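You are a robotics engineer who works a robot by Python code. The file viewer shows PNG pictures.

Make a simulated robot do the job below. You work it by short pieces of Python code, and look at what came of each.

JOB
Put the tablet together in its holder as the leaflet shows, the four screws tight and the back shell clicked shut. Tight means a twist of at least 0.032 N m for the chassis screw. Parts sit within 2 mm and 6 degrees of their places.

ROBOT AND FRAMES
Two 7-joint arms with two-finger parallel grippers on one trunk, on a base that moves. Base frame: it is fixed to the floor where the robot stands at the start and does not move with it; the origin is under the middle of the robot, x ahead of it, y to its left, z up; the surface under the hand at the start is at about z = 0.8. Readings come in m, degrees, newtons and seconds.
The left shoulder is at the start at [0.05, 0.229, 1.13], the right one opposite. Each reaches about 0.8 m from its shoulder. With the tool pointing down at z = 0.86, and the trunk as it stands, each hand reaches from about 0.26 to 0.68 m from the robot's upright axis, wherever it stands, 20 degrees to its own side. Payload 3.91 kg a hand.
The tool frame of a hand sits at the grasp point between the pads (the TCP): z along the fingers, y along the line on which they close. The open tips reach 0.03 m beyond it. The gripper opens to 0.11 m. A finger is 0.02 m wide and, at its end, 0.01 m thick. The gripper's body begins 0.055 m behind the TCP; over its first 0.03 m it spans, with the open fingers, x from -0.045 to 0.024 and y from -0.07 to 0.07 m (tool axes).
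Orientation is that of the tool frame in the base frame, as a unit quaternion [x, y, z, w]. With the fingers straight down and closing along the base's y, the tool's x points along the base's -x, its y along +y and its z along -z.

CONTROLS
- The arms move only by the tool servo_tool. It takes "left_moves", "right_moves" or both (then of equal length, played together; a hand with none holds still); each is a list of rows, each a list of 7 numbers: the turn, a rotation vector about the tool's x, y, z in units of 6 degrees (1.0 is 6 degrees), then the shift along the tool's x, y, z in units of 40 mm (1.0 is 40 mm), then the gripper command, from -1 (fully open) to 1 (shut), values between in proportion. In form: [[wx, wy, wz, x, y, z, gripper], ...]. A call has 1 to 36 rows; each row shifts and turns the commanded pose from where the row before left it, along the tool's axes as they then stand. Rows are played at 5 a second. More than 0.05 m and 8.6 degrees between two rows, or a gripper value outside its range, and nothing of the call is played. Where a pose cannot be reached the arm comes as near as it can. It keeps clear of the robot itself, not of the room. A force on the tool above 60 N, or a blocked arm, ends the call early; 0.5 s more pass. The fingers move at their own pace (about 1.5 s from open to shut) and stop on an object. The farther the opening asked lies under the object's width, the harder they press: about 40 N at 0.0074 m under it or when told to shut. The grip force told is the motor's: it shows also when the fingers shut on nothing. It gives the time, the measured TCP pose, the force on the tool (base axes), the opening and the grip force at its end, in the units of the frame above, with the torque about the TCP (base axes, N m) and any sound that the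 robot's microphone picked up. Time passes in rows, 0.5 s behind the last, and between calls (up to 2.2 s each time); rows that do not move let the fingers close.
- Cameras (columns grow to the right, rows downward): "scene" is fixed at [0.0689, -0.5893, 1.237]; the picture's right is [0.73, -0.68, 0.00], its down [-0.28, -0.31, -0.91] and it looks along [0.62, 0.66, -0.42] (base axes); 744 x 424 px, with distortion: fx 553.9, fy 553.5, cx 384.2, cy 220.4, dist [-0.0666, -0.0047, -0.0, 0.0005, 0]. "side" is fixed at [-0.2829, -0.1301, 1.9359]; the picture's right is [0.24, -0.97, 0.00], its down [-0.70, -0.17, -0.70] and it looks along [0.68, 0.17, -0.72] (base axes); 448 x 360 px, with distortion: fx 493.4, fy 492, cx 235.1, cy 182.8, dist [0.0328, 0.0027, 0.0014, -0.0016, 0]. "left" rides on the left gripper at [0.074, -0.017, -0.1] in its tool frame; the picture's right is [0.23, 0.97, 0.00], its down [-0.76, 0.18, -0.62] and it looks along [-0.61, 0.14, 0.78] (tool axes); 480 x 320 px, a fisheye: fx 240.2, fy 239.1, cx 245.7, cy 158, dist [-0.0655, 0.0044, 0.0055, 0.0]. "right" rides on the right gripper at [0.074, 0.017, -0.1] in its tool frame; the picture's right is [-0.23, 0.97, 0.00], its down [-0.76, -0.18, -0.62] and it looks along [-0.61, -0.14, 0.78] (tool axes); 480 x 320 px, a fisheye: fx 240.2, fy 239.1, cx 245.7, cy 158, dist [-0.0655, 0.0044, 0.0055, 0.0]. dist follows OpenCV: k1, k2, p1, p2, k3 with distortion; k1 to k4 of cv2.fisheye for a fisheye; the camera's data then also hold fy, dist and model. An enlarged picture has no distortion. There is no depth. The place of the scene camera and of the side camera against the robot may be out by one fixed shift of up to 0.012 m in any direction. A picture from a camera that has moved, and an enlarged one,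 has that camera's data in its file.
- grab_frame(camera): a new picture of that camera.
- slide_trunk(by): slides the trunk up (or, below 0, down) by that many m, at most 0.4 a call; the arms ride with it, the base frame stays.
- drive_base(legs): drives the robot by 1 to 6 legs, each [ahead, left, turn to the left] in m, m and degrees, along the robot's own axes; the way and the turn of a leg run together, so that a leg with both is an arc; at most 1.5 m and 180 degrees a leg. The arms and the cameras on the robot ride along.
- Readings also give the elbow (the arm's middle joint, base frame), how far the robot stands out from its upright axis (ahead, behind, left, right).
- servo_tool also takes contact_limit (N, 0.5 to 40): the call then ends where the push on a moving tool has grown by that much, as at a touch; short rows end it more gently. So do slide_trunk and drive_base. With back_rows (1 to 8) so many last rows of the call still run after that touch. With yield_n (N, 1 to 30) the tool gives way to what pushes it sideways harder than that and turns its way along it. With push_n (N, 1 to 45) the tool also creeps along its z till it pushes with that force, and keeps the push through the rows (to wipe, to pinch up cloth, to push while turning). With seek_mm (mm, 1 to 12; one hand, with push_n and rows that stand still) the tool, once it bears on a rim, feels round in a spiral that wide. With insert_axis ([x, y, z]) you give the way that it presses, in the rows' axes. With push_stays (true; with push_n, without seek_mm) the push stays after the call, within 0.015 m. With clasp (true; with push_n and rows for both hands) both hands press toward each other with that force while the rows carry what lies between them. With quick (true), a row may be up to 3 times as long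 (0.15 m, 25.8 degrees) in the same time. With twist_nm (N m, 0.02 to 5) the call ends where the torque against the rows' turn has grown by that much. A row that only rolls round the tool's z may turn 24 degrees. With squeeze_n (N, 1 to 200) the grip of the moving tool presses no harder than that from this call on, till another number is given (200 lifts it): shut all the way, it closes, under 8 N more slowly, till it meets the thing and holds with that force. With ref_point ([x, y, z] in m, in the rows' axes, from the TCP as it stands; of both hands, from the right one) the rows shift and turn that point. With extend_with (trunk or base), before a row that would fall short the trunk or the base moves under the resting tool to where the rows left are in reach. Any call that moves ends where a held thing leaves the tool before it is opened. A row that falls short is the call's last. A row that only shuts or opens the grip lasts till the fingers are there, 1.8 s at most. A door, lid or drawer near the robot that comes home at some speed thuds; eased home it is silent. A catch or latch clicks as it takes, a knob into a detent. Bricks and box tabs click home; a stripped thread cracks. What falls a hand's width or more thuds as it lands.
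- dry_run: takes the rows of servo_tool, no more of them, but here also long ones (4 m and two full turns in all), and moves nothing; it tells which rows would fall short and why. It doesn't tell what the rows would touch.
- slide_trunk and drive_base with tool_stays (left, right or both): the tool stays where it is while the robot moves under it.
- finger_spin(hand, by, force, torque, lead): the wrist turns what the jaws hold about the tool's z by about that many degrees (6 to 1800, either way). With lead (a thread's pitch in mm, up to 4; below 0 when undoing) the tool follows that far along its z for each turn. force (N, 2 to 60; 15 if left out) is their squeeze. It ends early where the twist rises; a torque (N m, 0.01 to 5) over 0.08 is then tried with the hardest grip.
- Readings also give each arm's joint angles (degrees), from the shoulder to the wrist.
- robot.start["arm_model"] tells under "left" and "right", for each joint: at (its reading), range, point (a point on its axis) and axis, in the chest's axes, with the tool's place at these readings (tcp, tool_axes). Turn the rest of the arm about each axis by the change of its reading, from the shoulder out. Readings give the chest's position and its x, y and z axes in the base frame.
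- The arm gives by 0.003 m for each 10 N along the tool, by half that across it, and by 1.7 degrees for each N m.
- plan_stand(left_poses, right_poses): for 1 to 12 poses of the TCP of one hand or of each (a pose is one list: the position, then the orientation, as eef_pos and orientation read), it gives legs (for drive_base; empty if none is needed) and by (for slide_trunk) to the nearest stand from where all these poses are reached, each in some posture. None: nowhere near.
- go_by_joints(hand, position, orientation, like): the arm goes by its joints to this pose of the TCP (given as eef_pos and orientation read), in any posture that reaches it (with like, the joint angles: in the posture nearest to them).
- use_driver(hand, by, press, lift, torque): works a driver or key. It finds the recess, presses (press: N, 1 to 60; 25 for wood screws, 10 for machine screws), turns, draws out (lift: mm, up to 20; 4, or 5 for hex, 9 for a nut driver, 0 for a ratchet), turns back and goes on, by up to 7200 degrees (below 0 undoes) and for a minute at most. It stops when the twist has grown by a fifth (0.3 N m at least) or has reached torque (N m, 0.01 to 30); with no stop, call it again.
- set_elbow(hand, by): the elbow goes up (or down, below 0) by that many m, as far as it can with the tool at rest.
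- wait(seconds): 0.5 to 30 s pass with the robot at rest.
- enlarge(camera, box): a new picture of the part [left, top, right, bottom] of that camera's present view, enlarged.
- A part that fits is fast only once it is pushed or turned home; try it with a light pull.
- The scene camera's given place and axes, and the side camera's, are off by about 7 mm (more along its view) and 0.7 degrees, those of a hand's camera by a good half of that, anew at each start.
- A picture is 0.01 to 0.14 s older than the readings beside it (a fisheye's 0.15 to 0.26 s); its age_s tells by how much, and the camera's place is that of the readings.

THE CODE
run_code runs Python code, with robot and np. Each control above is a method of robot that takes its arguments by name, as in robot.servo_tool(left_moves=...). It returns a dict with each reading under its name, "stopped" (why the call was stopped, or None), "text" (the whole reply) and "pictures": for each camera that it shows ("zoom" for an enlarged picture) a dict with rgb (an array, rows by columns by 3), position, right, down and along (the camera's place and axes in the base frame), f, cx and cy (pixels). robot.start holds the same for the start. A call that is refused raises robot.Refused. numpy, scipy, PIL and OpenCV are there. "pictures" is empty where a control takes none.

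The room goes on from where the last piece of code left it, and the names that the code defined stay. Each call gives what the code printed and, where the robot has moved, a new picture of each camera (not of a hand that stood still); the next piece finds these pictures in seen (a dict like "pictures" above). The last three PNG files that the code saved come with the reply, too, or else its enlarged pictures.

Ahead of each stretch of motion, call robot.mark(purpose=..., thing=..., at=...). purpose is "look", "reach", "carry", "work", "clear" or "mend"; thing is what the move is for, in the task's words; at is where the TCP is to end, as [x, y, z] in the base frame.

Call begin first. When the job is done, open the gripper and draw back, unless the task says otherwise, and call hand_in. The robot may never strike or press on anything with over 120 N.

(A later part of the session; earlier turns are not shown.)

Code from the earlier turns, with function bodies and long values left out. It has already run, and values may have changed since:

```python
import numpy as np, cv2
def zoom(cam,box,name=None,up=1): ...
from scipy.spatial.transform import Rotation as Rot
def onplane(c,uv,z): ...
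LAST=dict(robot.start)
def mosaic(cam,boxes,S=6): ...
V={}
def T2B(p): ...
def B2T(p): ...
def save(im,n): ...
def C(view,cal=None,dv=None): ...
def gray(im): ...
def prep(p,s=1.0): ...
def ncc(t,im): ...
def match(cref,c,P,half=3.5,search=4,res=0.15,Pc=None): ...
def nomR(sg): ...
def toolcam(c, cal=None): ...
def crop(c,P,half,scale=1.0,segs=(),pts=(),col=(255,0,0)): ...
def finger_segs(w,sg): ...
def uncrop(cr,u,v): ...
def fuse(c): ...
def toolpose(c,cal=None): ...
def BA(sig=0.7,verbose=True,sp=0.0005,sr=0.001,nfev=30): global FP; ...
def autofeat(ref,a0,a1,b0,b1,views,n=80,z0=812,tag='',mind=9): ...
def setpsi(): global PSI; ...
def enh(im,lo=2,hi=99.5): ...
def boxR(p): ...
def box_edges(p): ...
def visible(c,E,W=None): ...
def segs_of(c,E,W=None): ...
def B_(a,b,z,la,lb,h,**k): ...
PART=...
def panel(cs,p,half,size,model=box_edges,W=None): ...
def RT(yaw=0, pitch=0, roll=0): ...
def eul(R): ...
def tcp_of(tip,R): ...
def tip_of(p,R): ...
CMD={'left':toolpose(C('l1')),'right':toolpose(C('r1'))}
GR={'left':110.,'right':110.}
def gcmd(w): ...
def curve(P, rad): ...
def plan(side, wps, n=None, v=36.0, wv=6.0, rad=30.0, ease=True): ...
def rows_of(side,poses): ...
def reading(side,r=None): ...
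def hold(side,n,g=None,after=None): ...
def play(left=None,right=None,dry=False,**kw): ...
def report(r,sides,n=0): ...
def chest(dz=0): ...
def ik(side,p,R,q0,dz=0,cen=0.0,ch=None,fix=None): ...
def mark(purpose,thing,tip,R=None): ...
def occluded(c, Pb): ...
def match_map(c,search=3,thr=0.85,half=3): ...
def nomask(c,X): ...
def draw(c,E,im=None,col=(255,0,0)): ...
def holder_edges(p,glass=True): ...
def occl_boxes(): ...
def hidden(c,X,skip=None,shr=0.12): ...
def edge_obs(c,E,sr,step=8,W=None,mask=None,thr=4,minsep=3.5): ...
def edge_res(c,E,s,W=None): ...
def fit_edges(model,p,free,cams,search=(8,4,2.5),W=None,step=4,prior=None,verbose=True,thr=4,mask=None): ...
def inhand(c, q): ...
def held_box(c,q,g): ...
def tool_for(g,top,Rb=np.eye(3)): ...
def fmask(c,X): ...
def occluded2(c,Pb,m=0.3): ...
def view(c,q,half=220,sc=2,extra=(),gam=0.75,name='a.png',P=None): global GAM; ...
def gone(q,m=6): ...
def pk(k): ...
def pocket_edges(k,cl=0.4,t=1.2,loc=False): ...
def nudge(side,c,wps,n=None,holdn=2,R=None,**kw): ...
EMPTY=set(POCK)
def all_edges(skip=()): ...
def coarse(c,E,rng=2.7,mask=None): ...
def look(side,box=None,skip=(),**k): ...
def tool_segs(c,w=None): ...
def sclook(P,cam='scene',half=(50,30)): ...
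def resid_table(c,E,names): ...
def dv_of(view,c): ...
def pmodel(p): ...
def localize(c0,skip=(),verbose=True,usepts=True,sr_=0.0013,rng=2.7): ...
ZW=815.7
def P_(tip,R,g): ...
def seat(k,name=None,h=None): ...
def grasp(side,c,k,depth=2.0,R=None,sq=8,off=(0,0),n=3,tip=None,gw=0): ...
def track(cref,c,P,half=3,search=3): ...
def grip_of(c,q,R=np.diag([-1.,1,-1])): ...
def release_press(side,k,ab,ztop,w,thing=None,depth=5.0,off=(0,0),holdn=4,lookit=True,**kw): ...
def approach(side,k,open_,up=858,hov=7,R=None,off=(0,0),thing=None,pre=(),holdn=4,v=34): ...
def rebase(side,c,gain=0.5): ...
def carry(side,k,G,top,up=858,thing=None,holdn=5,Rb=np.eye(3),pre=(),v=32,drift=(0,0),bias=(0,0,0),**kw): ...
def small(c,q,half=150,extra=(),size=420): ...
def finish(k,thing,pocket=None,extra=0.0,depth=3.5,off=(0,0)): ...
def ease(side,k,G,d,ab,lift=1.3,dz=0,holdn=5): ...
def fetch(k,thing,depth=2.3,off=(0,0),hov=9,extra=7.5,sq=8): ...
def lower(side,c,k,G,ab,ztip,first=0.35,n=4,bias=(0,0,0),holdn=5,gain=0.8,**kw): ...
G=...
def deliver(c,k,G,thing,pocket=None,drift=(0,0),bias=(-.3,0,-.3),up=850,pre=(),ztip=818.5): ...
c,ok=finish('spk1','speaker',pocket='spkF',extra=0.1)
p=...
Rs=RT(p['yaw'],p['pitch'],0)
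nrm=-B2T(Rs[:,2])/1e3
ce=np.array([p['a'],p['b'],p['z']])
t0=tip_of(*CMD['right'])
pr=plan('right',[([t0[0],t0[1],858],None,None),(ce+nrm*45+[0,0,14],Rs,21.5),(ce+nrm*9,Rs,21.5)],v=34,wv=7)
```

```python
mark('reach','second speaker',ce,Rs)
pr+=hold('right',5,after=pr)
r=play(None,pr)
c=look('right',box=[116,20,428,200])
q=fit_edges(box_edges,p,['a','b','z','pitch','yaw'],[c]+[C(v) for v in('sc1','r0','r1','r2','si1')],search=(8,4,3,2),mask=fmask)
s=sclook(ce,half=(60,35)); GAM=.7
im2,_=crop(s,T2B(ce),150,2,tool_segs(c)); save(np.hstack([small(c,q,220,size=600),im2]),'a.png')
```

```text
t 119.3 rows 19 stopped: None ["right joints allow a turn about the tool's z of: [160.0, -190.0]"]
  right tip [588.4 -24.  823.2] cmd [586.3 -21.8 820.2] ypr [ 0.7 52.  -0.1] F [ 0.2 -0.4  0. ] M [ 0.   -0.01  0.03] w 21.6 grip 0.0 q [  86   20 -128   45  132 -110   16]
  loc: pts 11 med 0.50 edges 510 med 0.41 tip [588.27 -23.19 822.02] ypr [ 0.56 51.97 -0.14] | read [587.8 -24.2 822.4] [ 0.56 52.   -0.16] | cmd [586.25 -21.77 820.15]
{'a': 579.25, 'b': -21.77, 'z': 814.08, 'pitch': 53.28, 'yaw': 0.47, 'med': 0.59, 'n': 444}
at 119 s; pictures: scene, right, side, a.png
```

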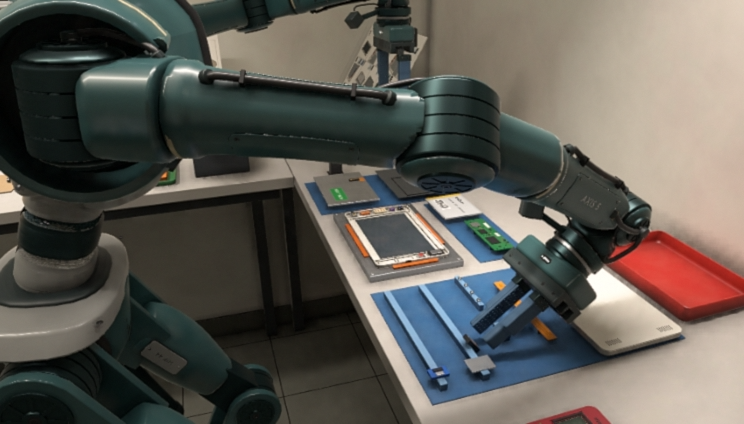

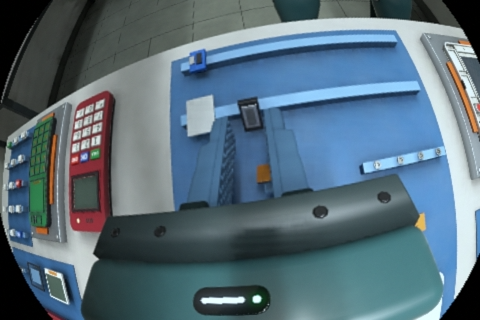

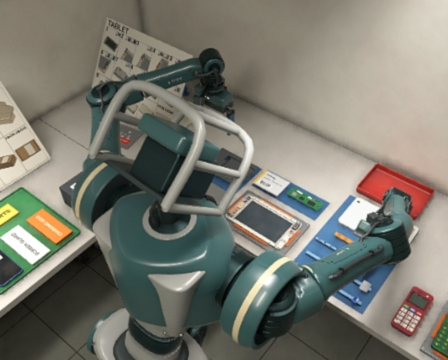

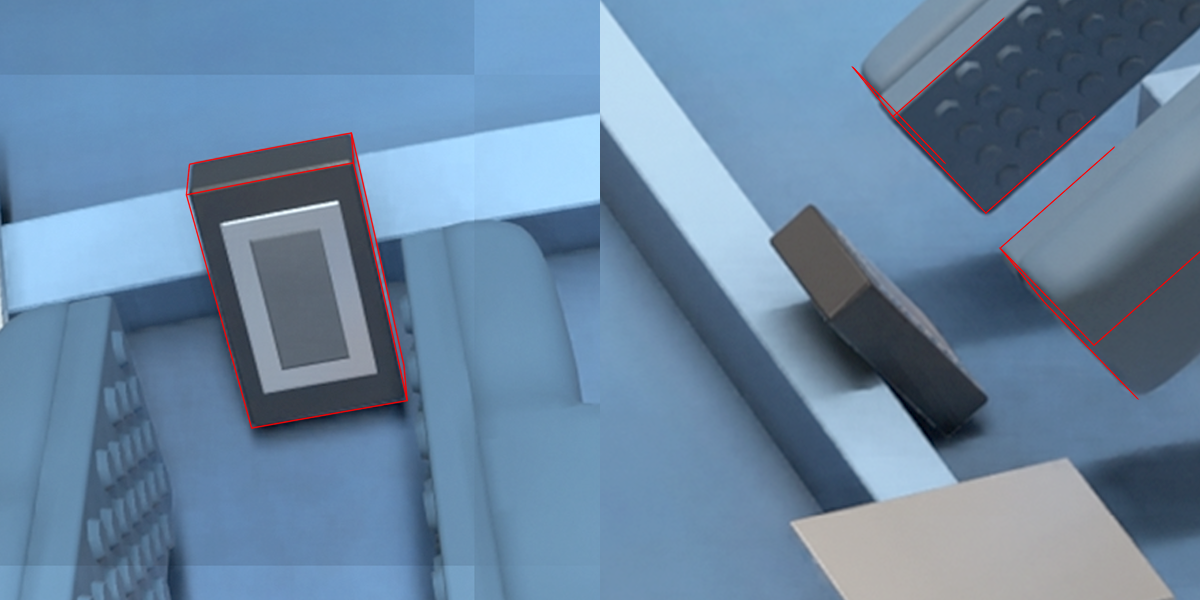

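```python
q['pitch']=53.0; q['roll']=0; PART['spk2']=p=q
Rs=RT(0.4,53.0,0); nrm=-B2T(Rs[:,2])/1e3; ce=np.array([p['a'],p['b'],p['z']])
c=grasp('right',c,'spk2',R=Rs,tip=ce-nrm*2.3-[0,.1,0],n=4)
q=fit_edges(box_edges,p,['a','b'],[c],search=(8,4,3),mask=fmask)
g=inhand(c,p); G=dict(t=g['t']*[1,0,1],R=np.diag([-1.,1,-1])@Rot.from_euler('y',p['pitch']-eul(c['R'])[1],degrees=True).as_matrix()); print(g['t'],eul(c['R']))
s=sclook(ce,half=(60,35)); hb=held_box(c,p,G)
im2,_=crop(s,T2B(ce),100,2.1,segs_of(s,box_edges(hb))); save(np.hstack([small(c,hb,170),im2[:420,:420]]),'a.png')
```

```text
t 121.6 rows 8 stopped: None ["right joints allow a turn about the tool's z of: [160.0, -190.0]"]
  right tip [577.4 -20.9 810.4] cmd [577.4 -21.9 812.7] ypr [ 0.  53.1 -0.1] F [-0.1  0.7  0. ] M [0.03 0.03 0.  ] w 13.5 grip 4.9 q [  85   21 -128   47  132 -109   18]
  loc: pts 10 med 0.50 edges 471 med 0.45 tip [577.03 -21.52 810.39] ypr [-0.02 53.02 -0.22] | read [577.4 -21.4 810.4] [ 0.02 53.06 -0.12] | cmd [577.41 -21.88 812.7 ]
{'a': 579.2, 'b': -21.48, 'med': 0.41, 'n': 90}
[ 1.6133 -0.2633 -3.9919] [-0.0215 53.019  -0.221 ]
at 122 s; pictures: scene, right, side, a.png
```

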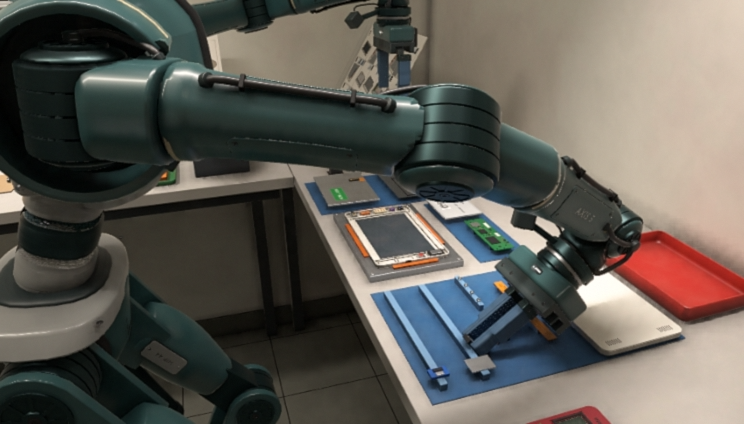

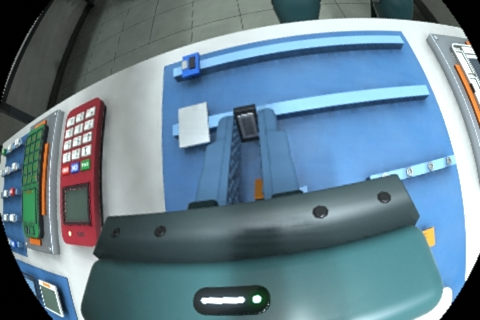

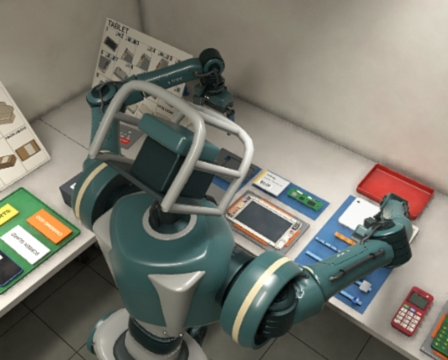

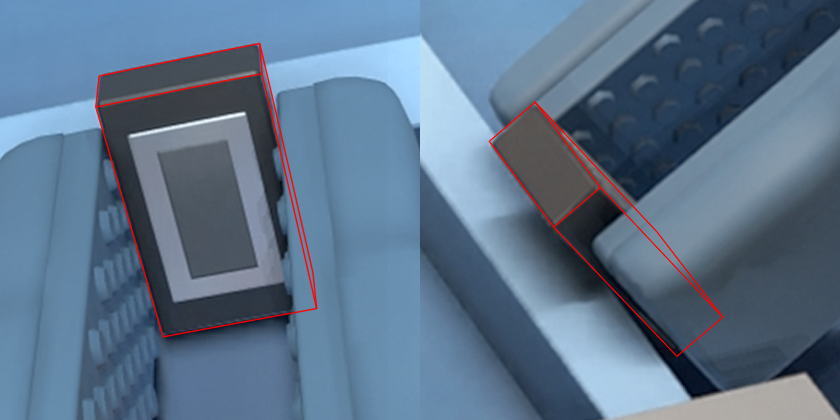

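```python
k='spk2'; PART[k]['held']=1; rebase('right',c); a,b=pk('spkN'); t0=c['tip']
tip,R=tool_for(G,[a,b,ZW+4.2+5.8]); mark('carry','second speaker',tip-[0,0,3],R)
pr=plan('right',[(t0+nrm*14+[0,0,14],None,None),([590,30,868],RT(0,34),None),([tip[0],tip[1],858],R,None),(tip,R,None)],v=30,wv=6); pr+=hold('right',5,after=pr)
r=play(None,pr); c=look('right'); q=held_box(c,PART[k],G)
print('  part off by',np.round([q['a']-a,q['b']-b],2),'foot z %.2f'%(q['z']-q['h']),'ypr',q['yaw'],q['pitch'])
f=fit_edges(box_edges,q,['a','b'],[c],search=(5,3),mask=fmask,verbose=False); print('  slip',round(f['a']-q['a'],2),round(f['b']-q['b'],2))
save(small(c,q,200,[pocket_edges('spkN')],size=600),'a.png')
```

```text
t 125.5 rows 19 stopped: None ["right joints allow a turn about the tool's z of: [100.0, -250.0]"]
  right tip [543.2 191.2 822.7] cmd [544.2 194.8 821.7] ypr [ 0.2 -0.1  0.1] F [ 0.1  0.  -0.7] M [-0.   -0.02  0.01] w 13.5 grip 5.0 q [ 106   14 -125  108   97  -56   85]
  loc: pts 4 med 0.70 edges 344 med 0.44 tip [543.16 192.03 821.25] ypr [ 0.22 -0.06  0.09] | read [543.3 191.4 821.5] [ 0.26 -0.11  0.16] | cmd [544.21 194.8  821.71]
  part off by [-1.05 -2.79] foot z 819.44 ypr 0.22337619339624334 -0.07589968435852641
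  slip -0.02 0.03
at 126 s; pictures: scene, right, side, a.png
```

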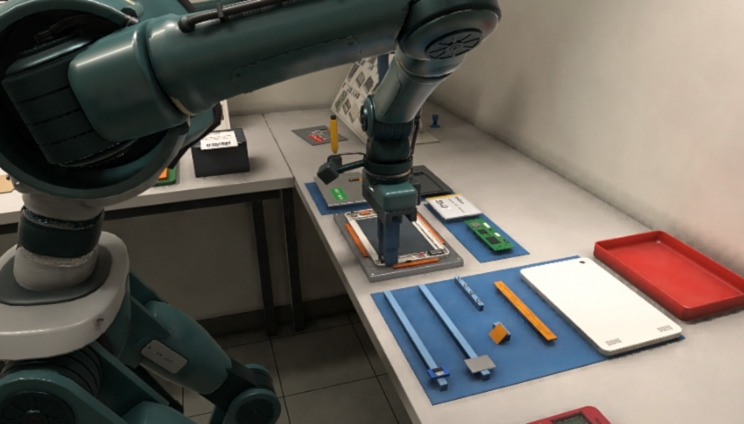

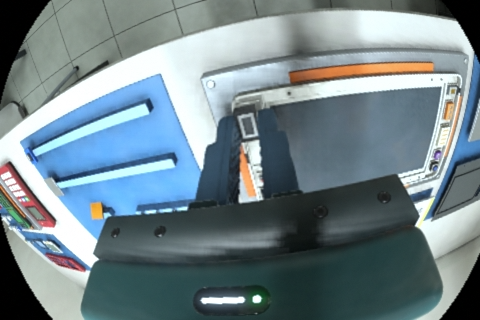

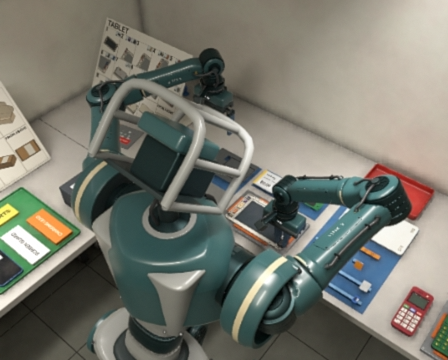

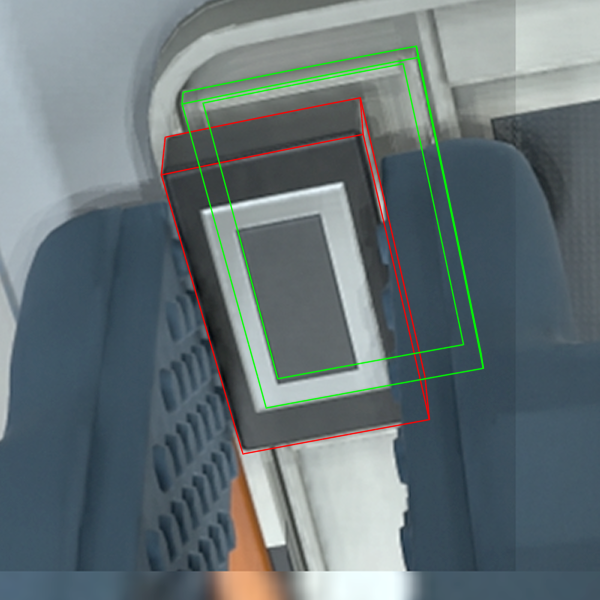

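```python
c,q=lower('right',c,k,G,(a,b),818.9,bias=(0,0.1,0),gain=0.85)
save(small(c,q,170,[pocket_edges('spkN')]),'a.png')
```

```text
t 127.4 rows 9 stopped: None ["right joints allow a turn about the tool's z of: [100.0, -250.0]"]
  right tip [545.6 195.  819.9] cmd [544.1 194.5 818.9] ypr [ 0.2 -0.1  0.1] F [-0.4  0.   0. ] M [-0.03 -0.01 -0.04] w 13.5 grip 5.1 q [ 106   14 -125  107   97  -56   85]
  loc: pts 7 med 1.01 edges 314 med 0.52 tip [545.08 195.72 819.14] ypr [ 0.21 -0.03  0.05] | read [545.4 194.9 818.8] [ 0.22 -0.1   0.17] | cmd [544.05 194.5  818.9 ]
  part off by [0.87 0.91] foot z 817.34 yaw 0.21
at 127 s; pictures: scene, right, side, a.png
```

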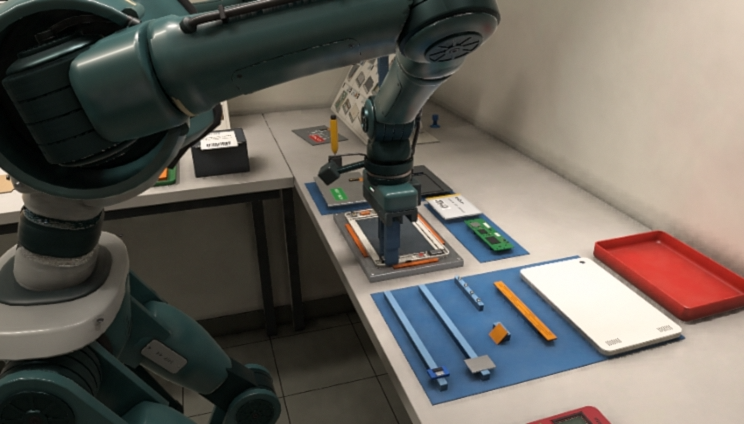

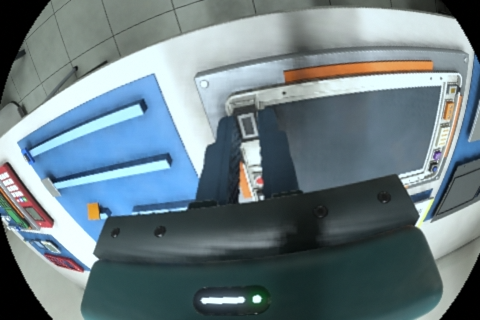

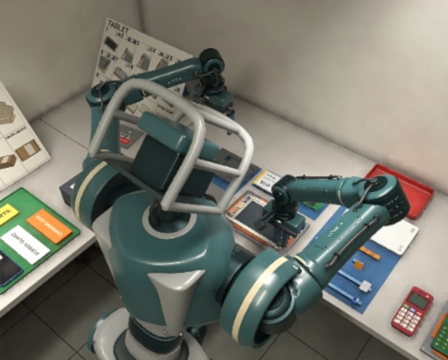

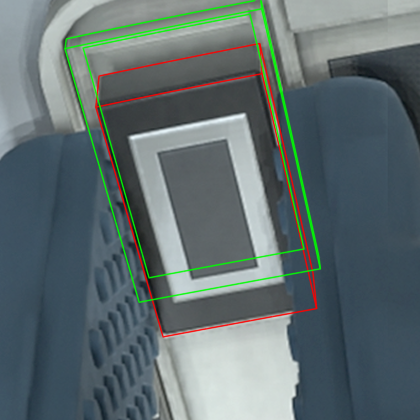

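```python
def shrink(e):
    e=np.asarray(e,float); return np.sign(e)*np.maximum(np.abs(e)*0.6,np.abs(e)-0.75)
def lower(side,c,k,G,ab,ztip,first=0.35,n=4,bias=(0,0,0),holdn=5,**kw):
    q=held_box(c,PART[k],G); d=np.r_[shrink([ab[0]-q['a'],ab[1]-q['b']]),0]+np.array(bias)*[1,1,0]; t0=c['tip']; dz=ztip+bias[2]-t0[2]; rebase(side,c,0)
    pr=plan(side,[(t0+d+[0,0,dz*first],None,None),(t0+d+[0,0,dz],None,None)],n=n,rad=1.5); pr+=hold(side,holdn,after=pr)
    r=play(**{side:pr},**kw); c=look(side); q=held_box(c,PART[k],G)
    print('  part off by',np.round([q['a']-ab[0],q['b']-ab[1]],2),'foot z %.2f'%(q['z']-q['h']),'yaw %.2f'%q['yaw']); return c,q
c,q=lower('right',c,k,G,(a,b),818.5,n=3,first=0.1)
save(small(c,q,170,[pocket_edges('spkN')]),'a.png')
```

```text
t 129.1 rows 8 stopped: None ["right joints allow a turn about the tool's z of: [100.0, -250.0]"]
  right tip [545.1 194.9 819.9] cmd [544.6 195.2 818.5] ypr [ 0.2 -0.1  0.1] F [-0.3  0.7  0.3] M [0.01 0.04 0.02] w 13.5 grip 5.0 q [ 106   14 -125  107   97  -56   85]
  loc: pts 7 med 1.06 edges 323 med 0.55 tip [544.61 195.73 819.12] ypr [ 0.2  -0.03  0.05] | read [544.9 194.9 818.8] [ 0.21 -0.1   0.17] | cmd [544.56 195.17 818.5 ]
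  part off by [0.4  0.92] foot z 817.31 yaw 0.20
at 129 s; pictures: scene, side, a.png
```

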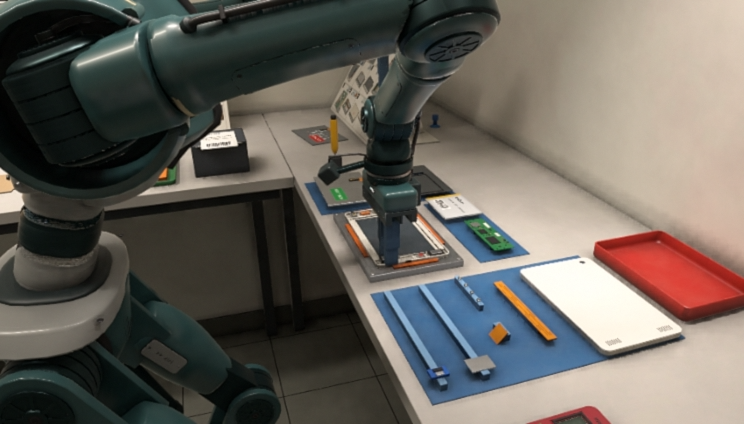

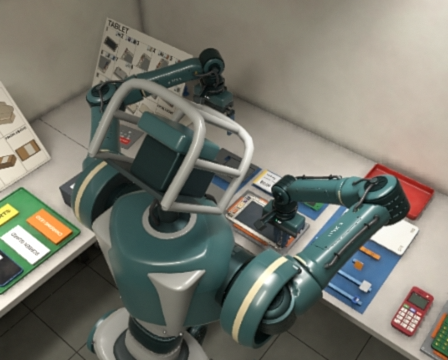

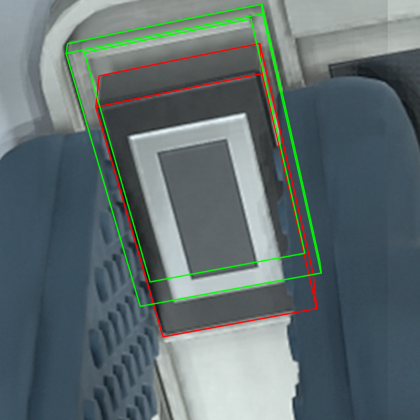

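```python
c,q=ease('right',k,G,(-0.2,-0.7),(a,b),lift=0,dz=-0.7,holdn=4)
save(small(c,q,170,[pocket_edges('spkN')]),'a.png')
```

```text
t 130.6 rows 7 stopped: None ["right joints allow a turn about the tool's z of: [100.0, -250.0]"]
  right tip [543.7 194.8 818.1] cmd [544.4 194.5 817.8] ypr [ 0.2 -0.1  0. ] F [ 0.5 -0.8  2.1] M [-0.07  0.    0.01] w 13.6 grip 5.5 q [ 106   14 -125  107   97  -56   85]
  loc: pts 7 med 0.95 edges 322 med 0.50 tip [544.42 194.9  818.52] ypr [ 0.19 -0.05 -0.07] | read [543.9 194.9 818. ] [ 0.19 -0.1   0.06] | cmd [544.36 194.47 817.8 ]
  part off by [0.21 0.1 ] foot z 816.71 yaw 0.19
at 131 s; pictures: scene, side, a.png
```

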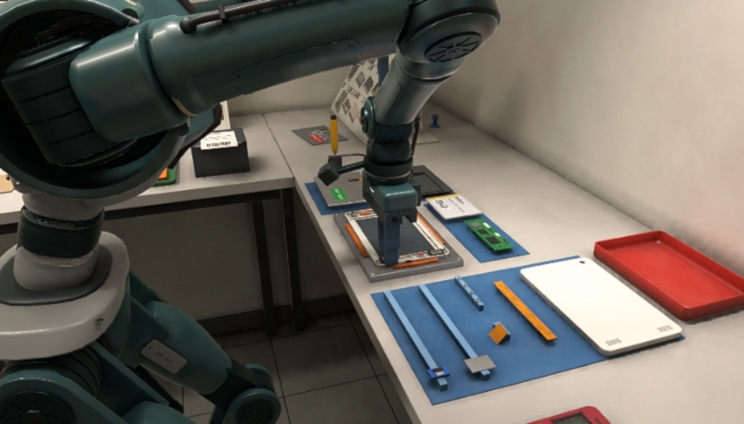

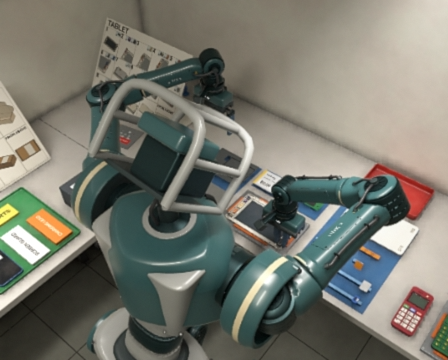

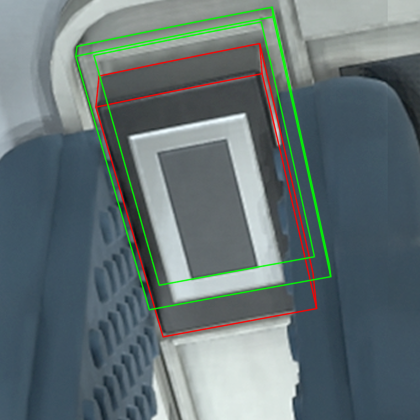

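```python
def fetch(k,thing,depth=2.3,off=(0,0),hov=9,extra=7.5,sq=8):
    p=PART[k]
    c=approach('right',k,p['lb']+extra,off=(off[0],off[1]+0.5),thing=thing,hov=hov); ch=c; i1=small(c,p,190)
    e=np.array([p['a']+off[0],p['b']+off[1]])-c['tip'][:2]; d=shrink(e)-e
    c=grasp('right',c,k,depth,off=(off[0]+d[0],off[1]+d[1]),sq=sq)
    tr=track(ch,c,[p['a'],p['b'],p['z']],min(p['la'],p['lb'])*0.35); G=grip_of(c,p); print('  track',tr,'in hand',G['t'].round(2))
    save(np.hstack([i1,small(c,held_box(c,p,G))]),'a.png'); return c,G
c,ok=finish('spk2','second speaker',pocket='spkN',extra=0.1,depth=4)
if ok: c,G=fetch('usb','blue charging board',depth=1.7,hov=10)
```

```text
t 134.3 rows 12 stopped: None ["right joints allow a turn about the tool's z of: [100.0, -250.0]"]
  right tip [542.4 195.7 818.9] cmd [542.6 194.8 815.5] ypr [ 0.2 -0.1  0. ] F [ 0.3 -0.3  7.7] M [-0.08  0.04  0.  ] w 0.0 grip 31.3 q [ 106   14 -125  107   97  -56   86]
  loc: pts 9 med 1.46 edges 317 med 0.47 tip [542.4  195.9  819.72] ypr [ 0.17 -0.06 -0.12] | read [542.6 195.1 819.3] [ 0.19 -0.13 -0.02] | cmd [542.59 194.8  815.5 ]
  pressed at 819.72, expected 819.50 OK
t 137.6 rows 16 stopped: None ["right joints allow a turn about the tool's z of: [120.0, -220.0]"]
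  right tip [516.9 -60.3 824.3] cmd [517.4 -58.4 825.3] ypr [0.2 0.  0.1] F [-0.7  0.2  0. ] M [-0.03 -0.   -0.01] w 20.8 grip 0.0 q [ 102   68 -122  123   82  -70   54]
  loc: pts 2 med 0.19 edges 321 med 0.26 tip [516.86 -59.68 824.45] ypr [ 0.28 -0.08  0.04] | read [517.1 -60.9 823.9] [ 0.26 -0.05  0.06] | cmd [517.41 -58.37 825.28]
t 139.9 rows 7 stopped: None ["right joints allow a turn about the tool's z of: [110.0, -220.0]"]
  right tip [519.1 -57.5 814.1] cmd [517.2 -59.2 813.6] ypr [-0.  0.  0.] F [ 0.1 -0.   0. ] M [0.02 0.03 0.  ] w 13.4 grip 10.2 q [ 100   67 -122  122   81  -69   54]
  loc: pts 1 med 0.63 edges 220 med 0.16 tip [518.53 -57.49 814.49] ypr [-0.06 -0.05 -0.04] | read [518.8 -57.7 814.6] [-0.09 -0.04  0.01] | cmd [517.19 -59.19 813.58]
  track (0.98, array([-0.1232,  1.3877], dtype=float32)) in hand [ 1.12  0.   -0.79]
at 140 s; pictures: scene, right, side, s.png, a.png
```

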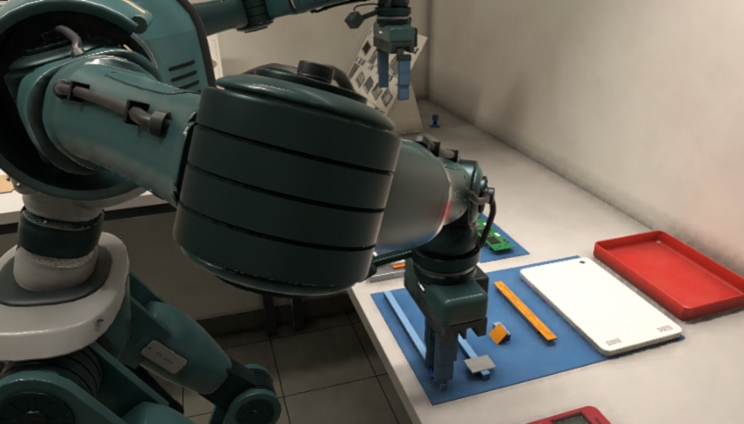

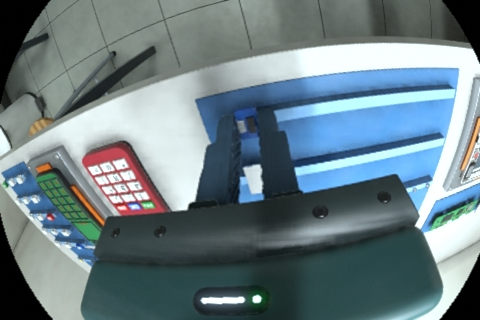

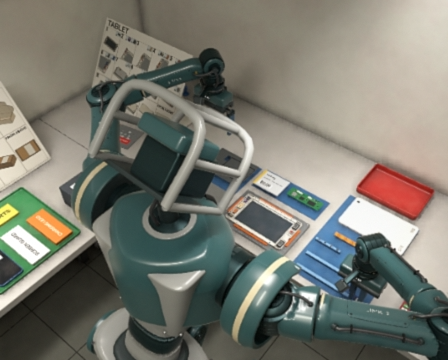

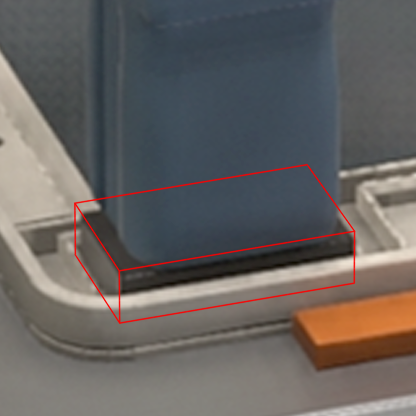

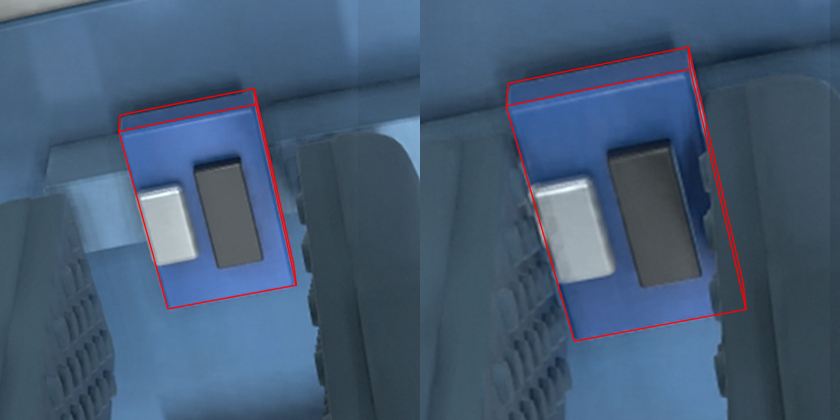

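```python
G['t'][0]+=0.1
c,q=deliver(c,'usb',G,'blue charging board',bias=(0,0,0.5),ztip=818.7)
```

```text
t 143.4 rows 17 stopped: None ["right joints allow a turn about the tool's z of: [90.0, -250.0]"]
  right tip [572.8 196.2 823.6] cmd [573.8 194.8 822.4] ypr [-0.  0.  0.] F [-0.3 -0.3  0.1] M [ 0.03 -0.02  0.01] w 13.4 grip 9.6 q [  95   19 -111  101   91  -70   81]
  loc: pts 9 med 1.09 edges 459 med 0.37 tip [572.22 196.18 824.35] ypr [-0.06  0.08 -0.09] | read [573.  195.9 823.3] [-0.04 -0.02  0.02] | cmd [573.76 194.8  822.41]
  part off by [-1.54  1.38] foot z 821.35 yaw -0.06
  slip 0.2 0.2
t 145.3 rows 9 stopped: None ["right joints allow a turn about the tool's z of: [90.0, -250.0]"]
  right tip [573.5 196.4 819. ] cmd [573.  195.7 818.3] ypr [-0.  -0.1 -0.1] F [-0.3 -0.5  4.8] M [-0.05  0.02  0.  ] w 13.4 grip 9.6 q [  94   19 -112  101   90  -69   80]
  loc: pts 9 med 0.82 edges 418 med 0.59 tip [573.28 195.25 818.94] ypr [-0.06 -0.09  0.  ] | read [573.4 195.5 818.6] [-0.08 -0.15 -0.04] | cmd [573.04 195.7  818.3 ]
  part off by [-0.48  0.45] foot z 815.94 yaw -0.06
at 145 s; pictures: scene, right, side, a.png
```

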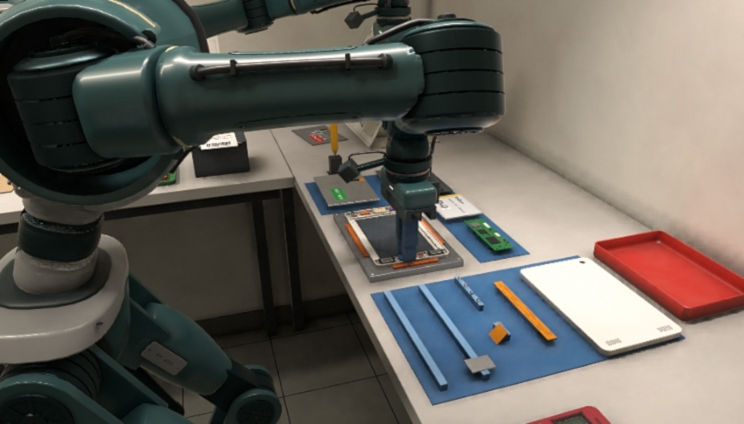

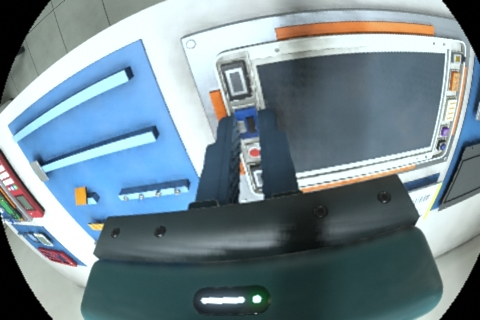

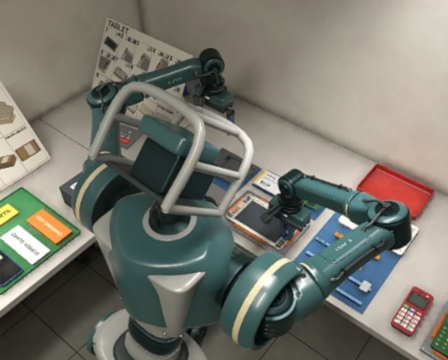

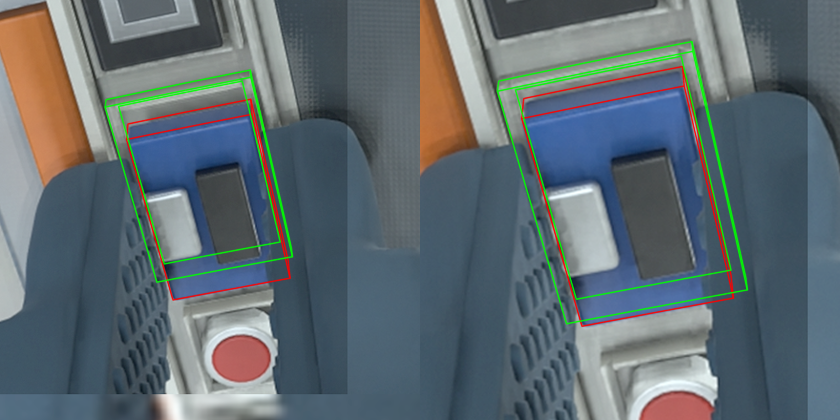

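```python
c,ok=finish('usb','blue charging board',extra=1.5)
print(tip_of(*CMD['left']),eul(CMD['left'][1]),tip_of(*reading('left')),eul(reading('left')[1]))
```

```text
t 149.7 rows 12 stopped: None ["right joints allow a turn about the tool's z of: [90.0, -250.0]", 'heard: snap']
  right tip [572.1 194.2 819. ] cmd [572.5 194.8 815.4] ypr [-0.  -0.1 -0.1] F [-1.4 -1.8 10.7] M [-0.02  0.07 -0.01] w 0.0 grip 9.2 q [  94   19 -111  101   90  -70   80]
  loc: pts 9 med 1.03 edges 452 med 0.49 tip [573.06 193.57 819.89] ypr [-0.04 -0.05  0.01] | read [573.  193.5 819.2] [-0.01 -0.12 -0.03] | cmd [572.54 194.8  815.4 ]
  pressed at 819.89, expected 818.90 CHECK
[670.4018 539.5011 990.    ] [-0.0427  0.      0.    ] [670.3586 539.899  992.0822] [-0.1351 -0.1606 -0.1997]
at 150 s; pictures: scene, right, side, s.png
```

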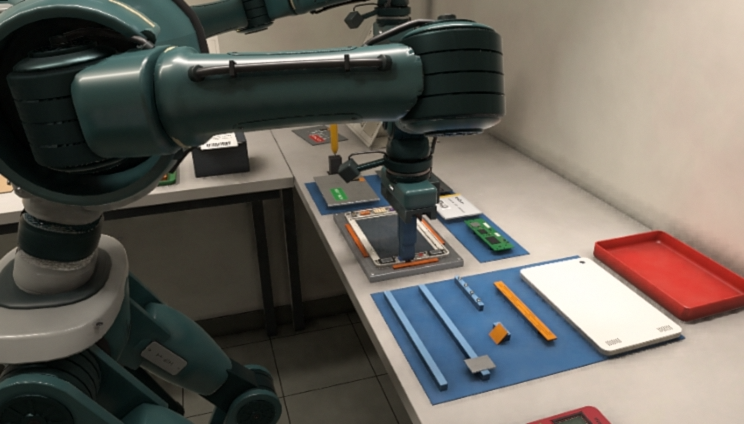

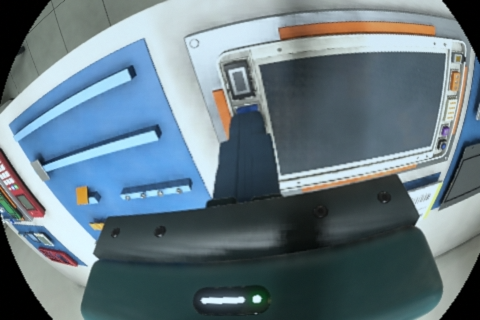

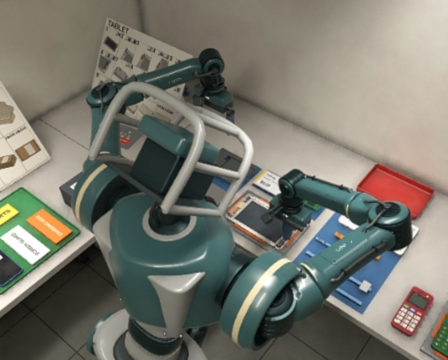

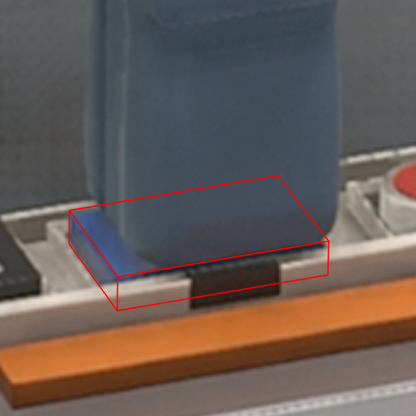

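```python
seat('usb'); R=CMD['right'][1]
def dab(side,xy,zt,depth,thing,up=827,holdn=2,g=0,Rn=None):
    R=CMD[side][1] if Rn is None else Rn; t0=tip_of(*CMD[side]); mark('work',thing,[*xy,zt],R)
    pr=plan(side,[([t0[0],t0[1],up+2],None,None),([xy[0],xy[1],up+2],R,g),([xy[0],xy[1],zt+1.5],R,g)],v=30,rad=10)
    pr+=[P_([*xy,zt+1.5-(depth+1.5)*f],R,g) for f in(.4,.75,1)]; pr+=hold(side,holdn,after=pr)
    return play(**{side:pr})
for k,th in(('spk2','second speaker'),('red','red vibration motor'),('spk1','speaker'),('org','orange button strip')):
    p=PART[k]; dab('right',(p['a'],p['b']+.3),p['z']+.2,5.6,th)
save(np.zeros((8,8,3),np.uint8),'a.png')
```

```text
t 151.6 rows 9 stopped: None ["right joints allow a turn about the tool's z of: [80.0, -250.0]"]
  right tip [543.2 196.3 819.3] cmd [542.6 195.1 814. ] ypr [ 0.1 -0.1  0.2] F [-1.8  0.9 13.1] M [ 0.05  0.03 -0.04] w 0.0 grip 8.5 q [  94   20 -111  108   88  -70   86]
t 153.7 rows 10 stopped: None ["right joints allow a turn about the tool's z of: [110.0, -240.0]"]
  right tip [597.9 193.7 818.8] cmd [597.5 195.1 813.2] ypr [-0.  -0.1  0. ] F [-1.8 -3.3 15.2] M [-0.06  0.06 -0.02] w 0.0 grip 9.2 q [  93   18 -111   95   91  -70   76]
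t 155.6 rows 9 stopped: None ["right joints allow a turn about the tool's z of: [100.0, -240.0]"]
  right tip [623.6 193.2 818.3] cmd [622.5 195.1 814. ] ypr [ 0.  -0.  -0.1] F [-2.3 -1.8  9.8] M [-0.11  0.07  0.  ] w 0.0 grip 9.1 q [  92   17 -110   89   92  -71   70]
t 158.7 rows 15 stopped: None ["right joints allow a turn about the tool's z of: [90.0, -250.0]"]
  right tip [561.8 371.6 819.7] cmd [560.1 373.1 813.7] ypr [0. 0. 0.] F [-1.5 -4.1 13.4] M [-0.09  0.07  0.02] w 0.0 grip 8.9 q [  88  -12 -106   72   93  -74   84]
at 159 s; pictures: scene, right, side, a.png
```

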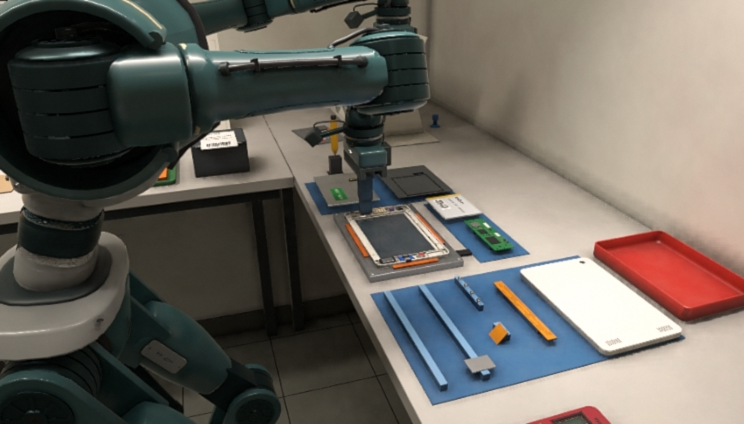

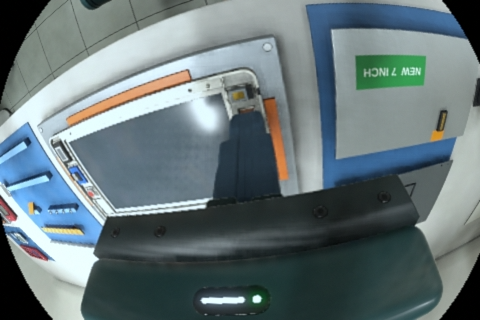

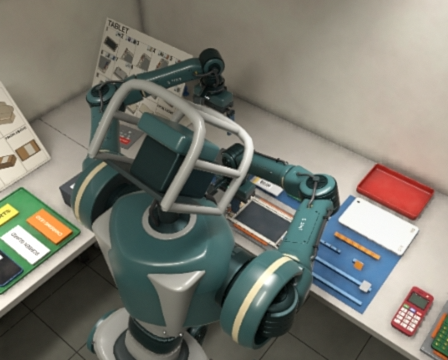

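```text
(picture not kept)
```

```python
g=robot.grab_frame(camera='scene')['pictures']['scene']['rgb']
z1=zoom('scene',[380,160,540,280]); z2=zoom('side',[225,160,325,230])
old=seen['scene']['rgb']
top=np.hstack([cv2.resize(old[160:280,380:540],(480,360),interpolation=cv2.INTER_CUBIC),cv2.resize(g[160:280,380:540],(480,360),interpolation=cv2.INTER_CUBIC)])
bot=np.hstack([cv2.resize(z1['rgb'],(480,360)),cv2.resize(z2['rgb'],(480,360))])
save(np.vstack([top,bot]),'a.png')
```

```text
at 159 s; pictures: a.png
```

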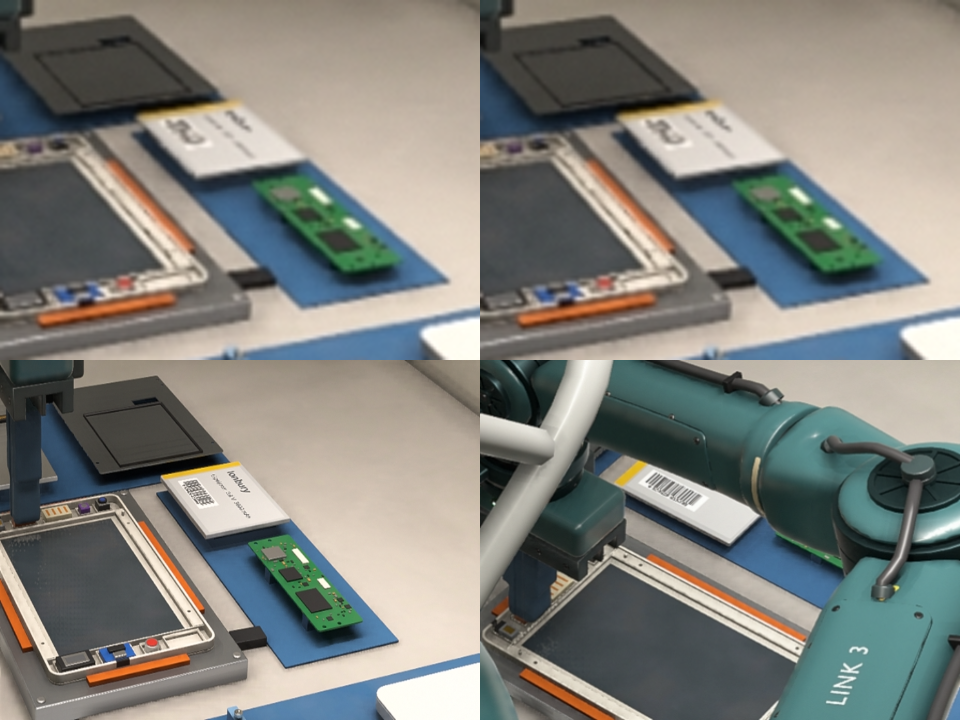

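```python
s=C(mosaic('scene',[[345,205,490,280]])); V['sc5']=s
GAM=0.6
im,cr=crop(s,T2B([672,195,804]),90,5); im2,_=crop(s,T2B([583,200,815]),250,1.8)
save(np.hstack([im[200:700],im2[200:700]]),'a.png'); print(cr)
```

```text
(2697, 1442, 5)
at 159 s; pictures: a.png
```

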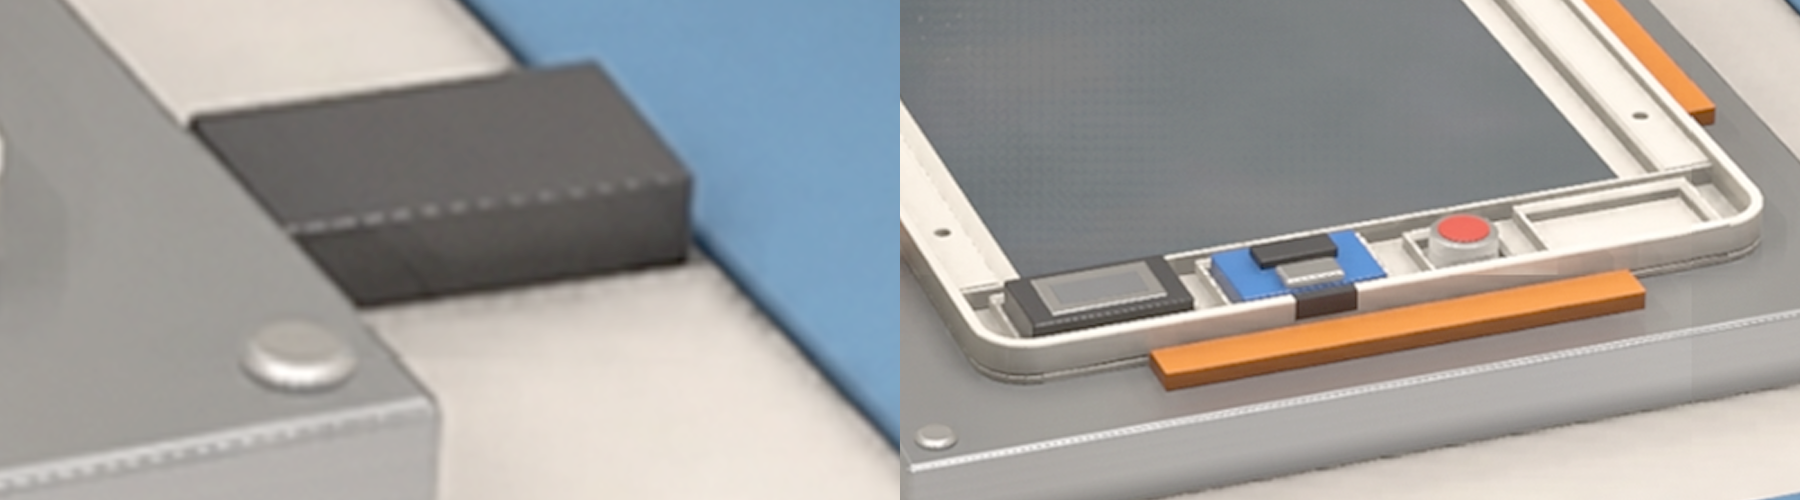

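```python
for nm,uv in dict(farR=(692,178+200),farL=(600,62+200),nearL=(190,120+200)).items(): print(nm,B2T(onplane(s,uncrop(cr,*uv),0.8062)).round(1))
print('foot',B2T(onplane(s,uncrop(cr,688,262+200),0.8003)).round(1))
print('plate far edge',[B2T(onplane(s,uncrop(cr,*uv),0.812)).round(1) for uv in((438,600),(190,325),(70,200))])
x=B_(673,192,806.2,24,14,5.8,name='spk1')
def plate_mask(c,X):
    o=B2T(c['position']); t=(812.2-o[2])/(X[:,2]-o[2]); return (o[0]+t*(X[:,0]-o[0]))<658.5
x=fit_edges(box_edges,x,['a','b','yaw','h','z'],[s],search=(14,8,4,2),mask=plate_mask,prior=dict(z=.3,h=.3))
save(view(s,x,90,4,name=None),'a.png')
```

```text
farR [686.  194.6 806.2]
farL [687.2 208.1 806.2]
nearL [663.4 209.2 806.2]
foot [686.8 195.8 800.3]
plate far edge [array([657.9, 168. , 812. ]), array([658.3, 199.1, 812. ]), array([658.2, 214. , 812. ])]
{'a': 673.68, 'b': 193.29, 'yaw': -3.78, 'h': 3.49, 'z': 806.2, 'med': 0.08, 'n': 39}
at 159 s; pictures: a.png
```

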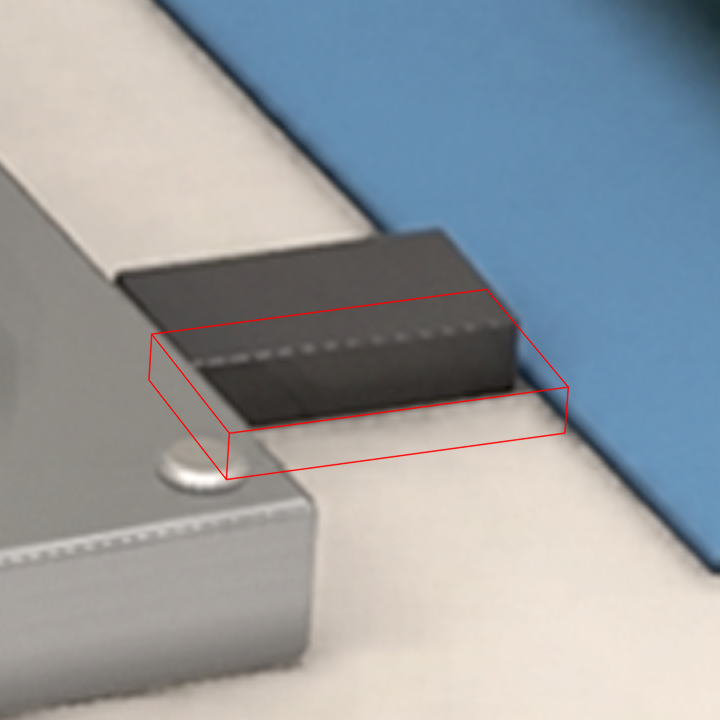

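```python
x=B_(674.7,201.8,806.2,24,14,5.8,yaw=-3,name='spk1')
x=fit_edges(box_edges,x,['a','b','yaw'],[s],search=(4,3,2),mask=plate_mask); PART['spk1']=x; EMPTY.add('spkF')
def chain(side,first,wps,**kw):
    # rows 'first' and then a planned path from their end
    c0,g0=CMD[side],GR[side]
    if first: CMD[side]=first[-1][:2]; GR[side]=first[-1][2]
    pr=plan(side,wps,**kw); CMD[side],GR[side]=c0,g0
    return list(first)+pr
def rise(side,z,n=2,g=None):
    t0=tip_of(*CMD[side]); R=CMD[side][1]; g=GR[side] if g is None else g
    return [P_([t0[0],t0[1],t0[2]+(z-t0[2])*f],R,g) for f in(np.arange(1,n+1)/n)**1.3]
R1=RT(x['yaw'],-40,0); ax=B2T(R1[:,2])/1e3; xx=B2T(R1[:,0])/1e3
corner=np.array([670.3,x['b']+0.23,801.7]); T1=corner-xx*9.8; print(T1,ax,xx)
t0=tip_of(*CMD['right'])
pr=chain('right',rise('right',830),[([t0[0],t0[1],862],None,None),(T1+[-10,10,55],R1,22),(T1+[-2,0,17],R1,22)],v=32,wv=6); pr+=hold('right',5,after=pr)
mark('mend','fallen speaker',T1,R1)
play(None,pr,dry=True)
r=play(None,pr)
c=look('right',box=[116,0,428,190])
s=sclook(T1,half=(55,33)); GAM=.7
im2,_=crop(s,T2B(T1),130,2,tool_segs(c)+segs_of(s,box_edges(x))); save(np.hstack([small(c,x,200,size=520),im2]),'a.png')
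```

```text
{'a': 674.65, 'b': 202.2, 'yaw': -3.3, 'med': 0.16, 'n': 57}
[677.7948 201.9979 807.9993] [ 0.6417 -0.037  -0.766 ] [-0.7648  0.0441 -0.6428]
20 rows: every row is in reach
t 162.8 rows 20 stopped: None ["right joints allow a turn about the tool's z of: [130.0, -300.0]"]
  right tip [676.1 201.2 824.6] cmd [675.8 202.  825. ] ypr [ -3.2 -40.1  -0. ] F [ 0.7 -0.5  0.2] M [-0.04  0.01  0.01] w 22.2 grip 0.0 q [  99   10 -126  104   46  -65  117]
  loc: pts 17 med 0.73 edges 521 med 0.80 tip [676.3  201.16 823.78] ypr [ -3.03 -40.22   0.01] | read [676.  201.2 823.8] [ -3.12 -40.15  -0.02] | cmd [675.79 202.   825.  ]
at 163 s; pictures: scene, right, side, a.png
```

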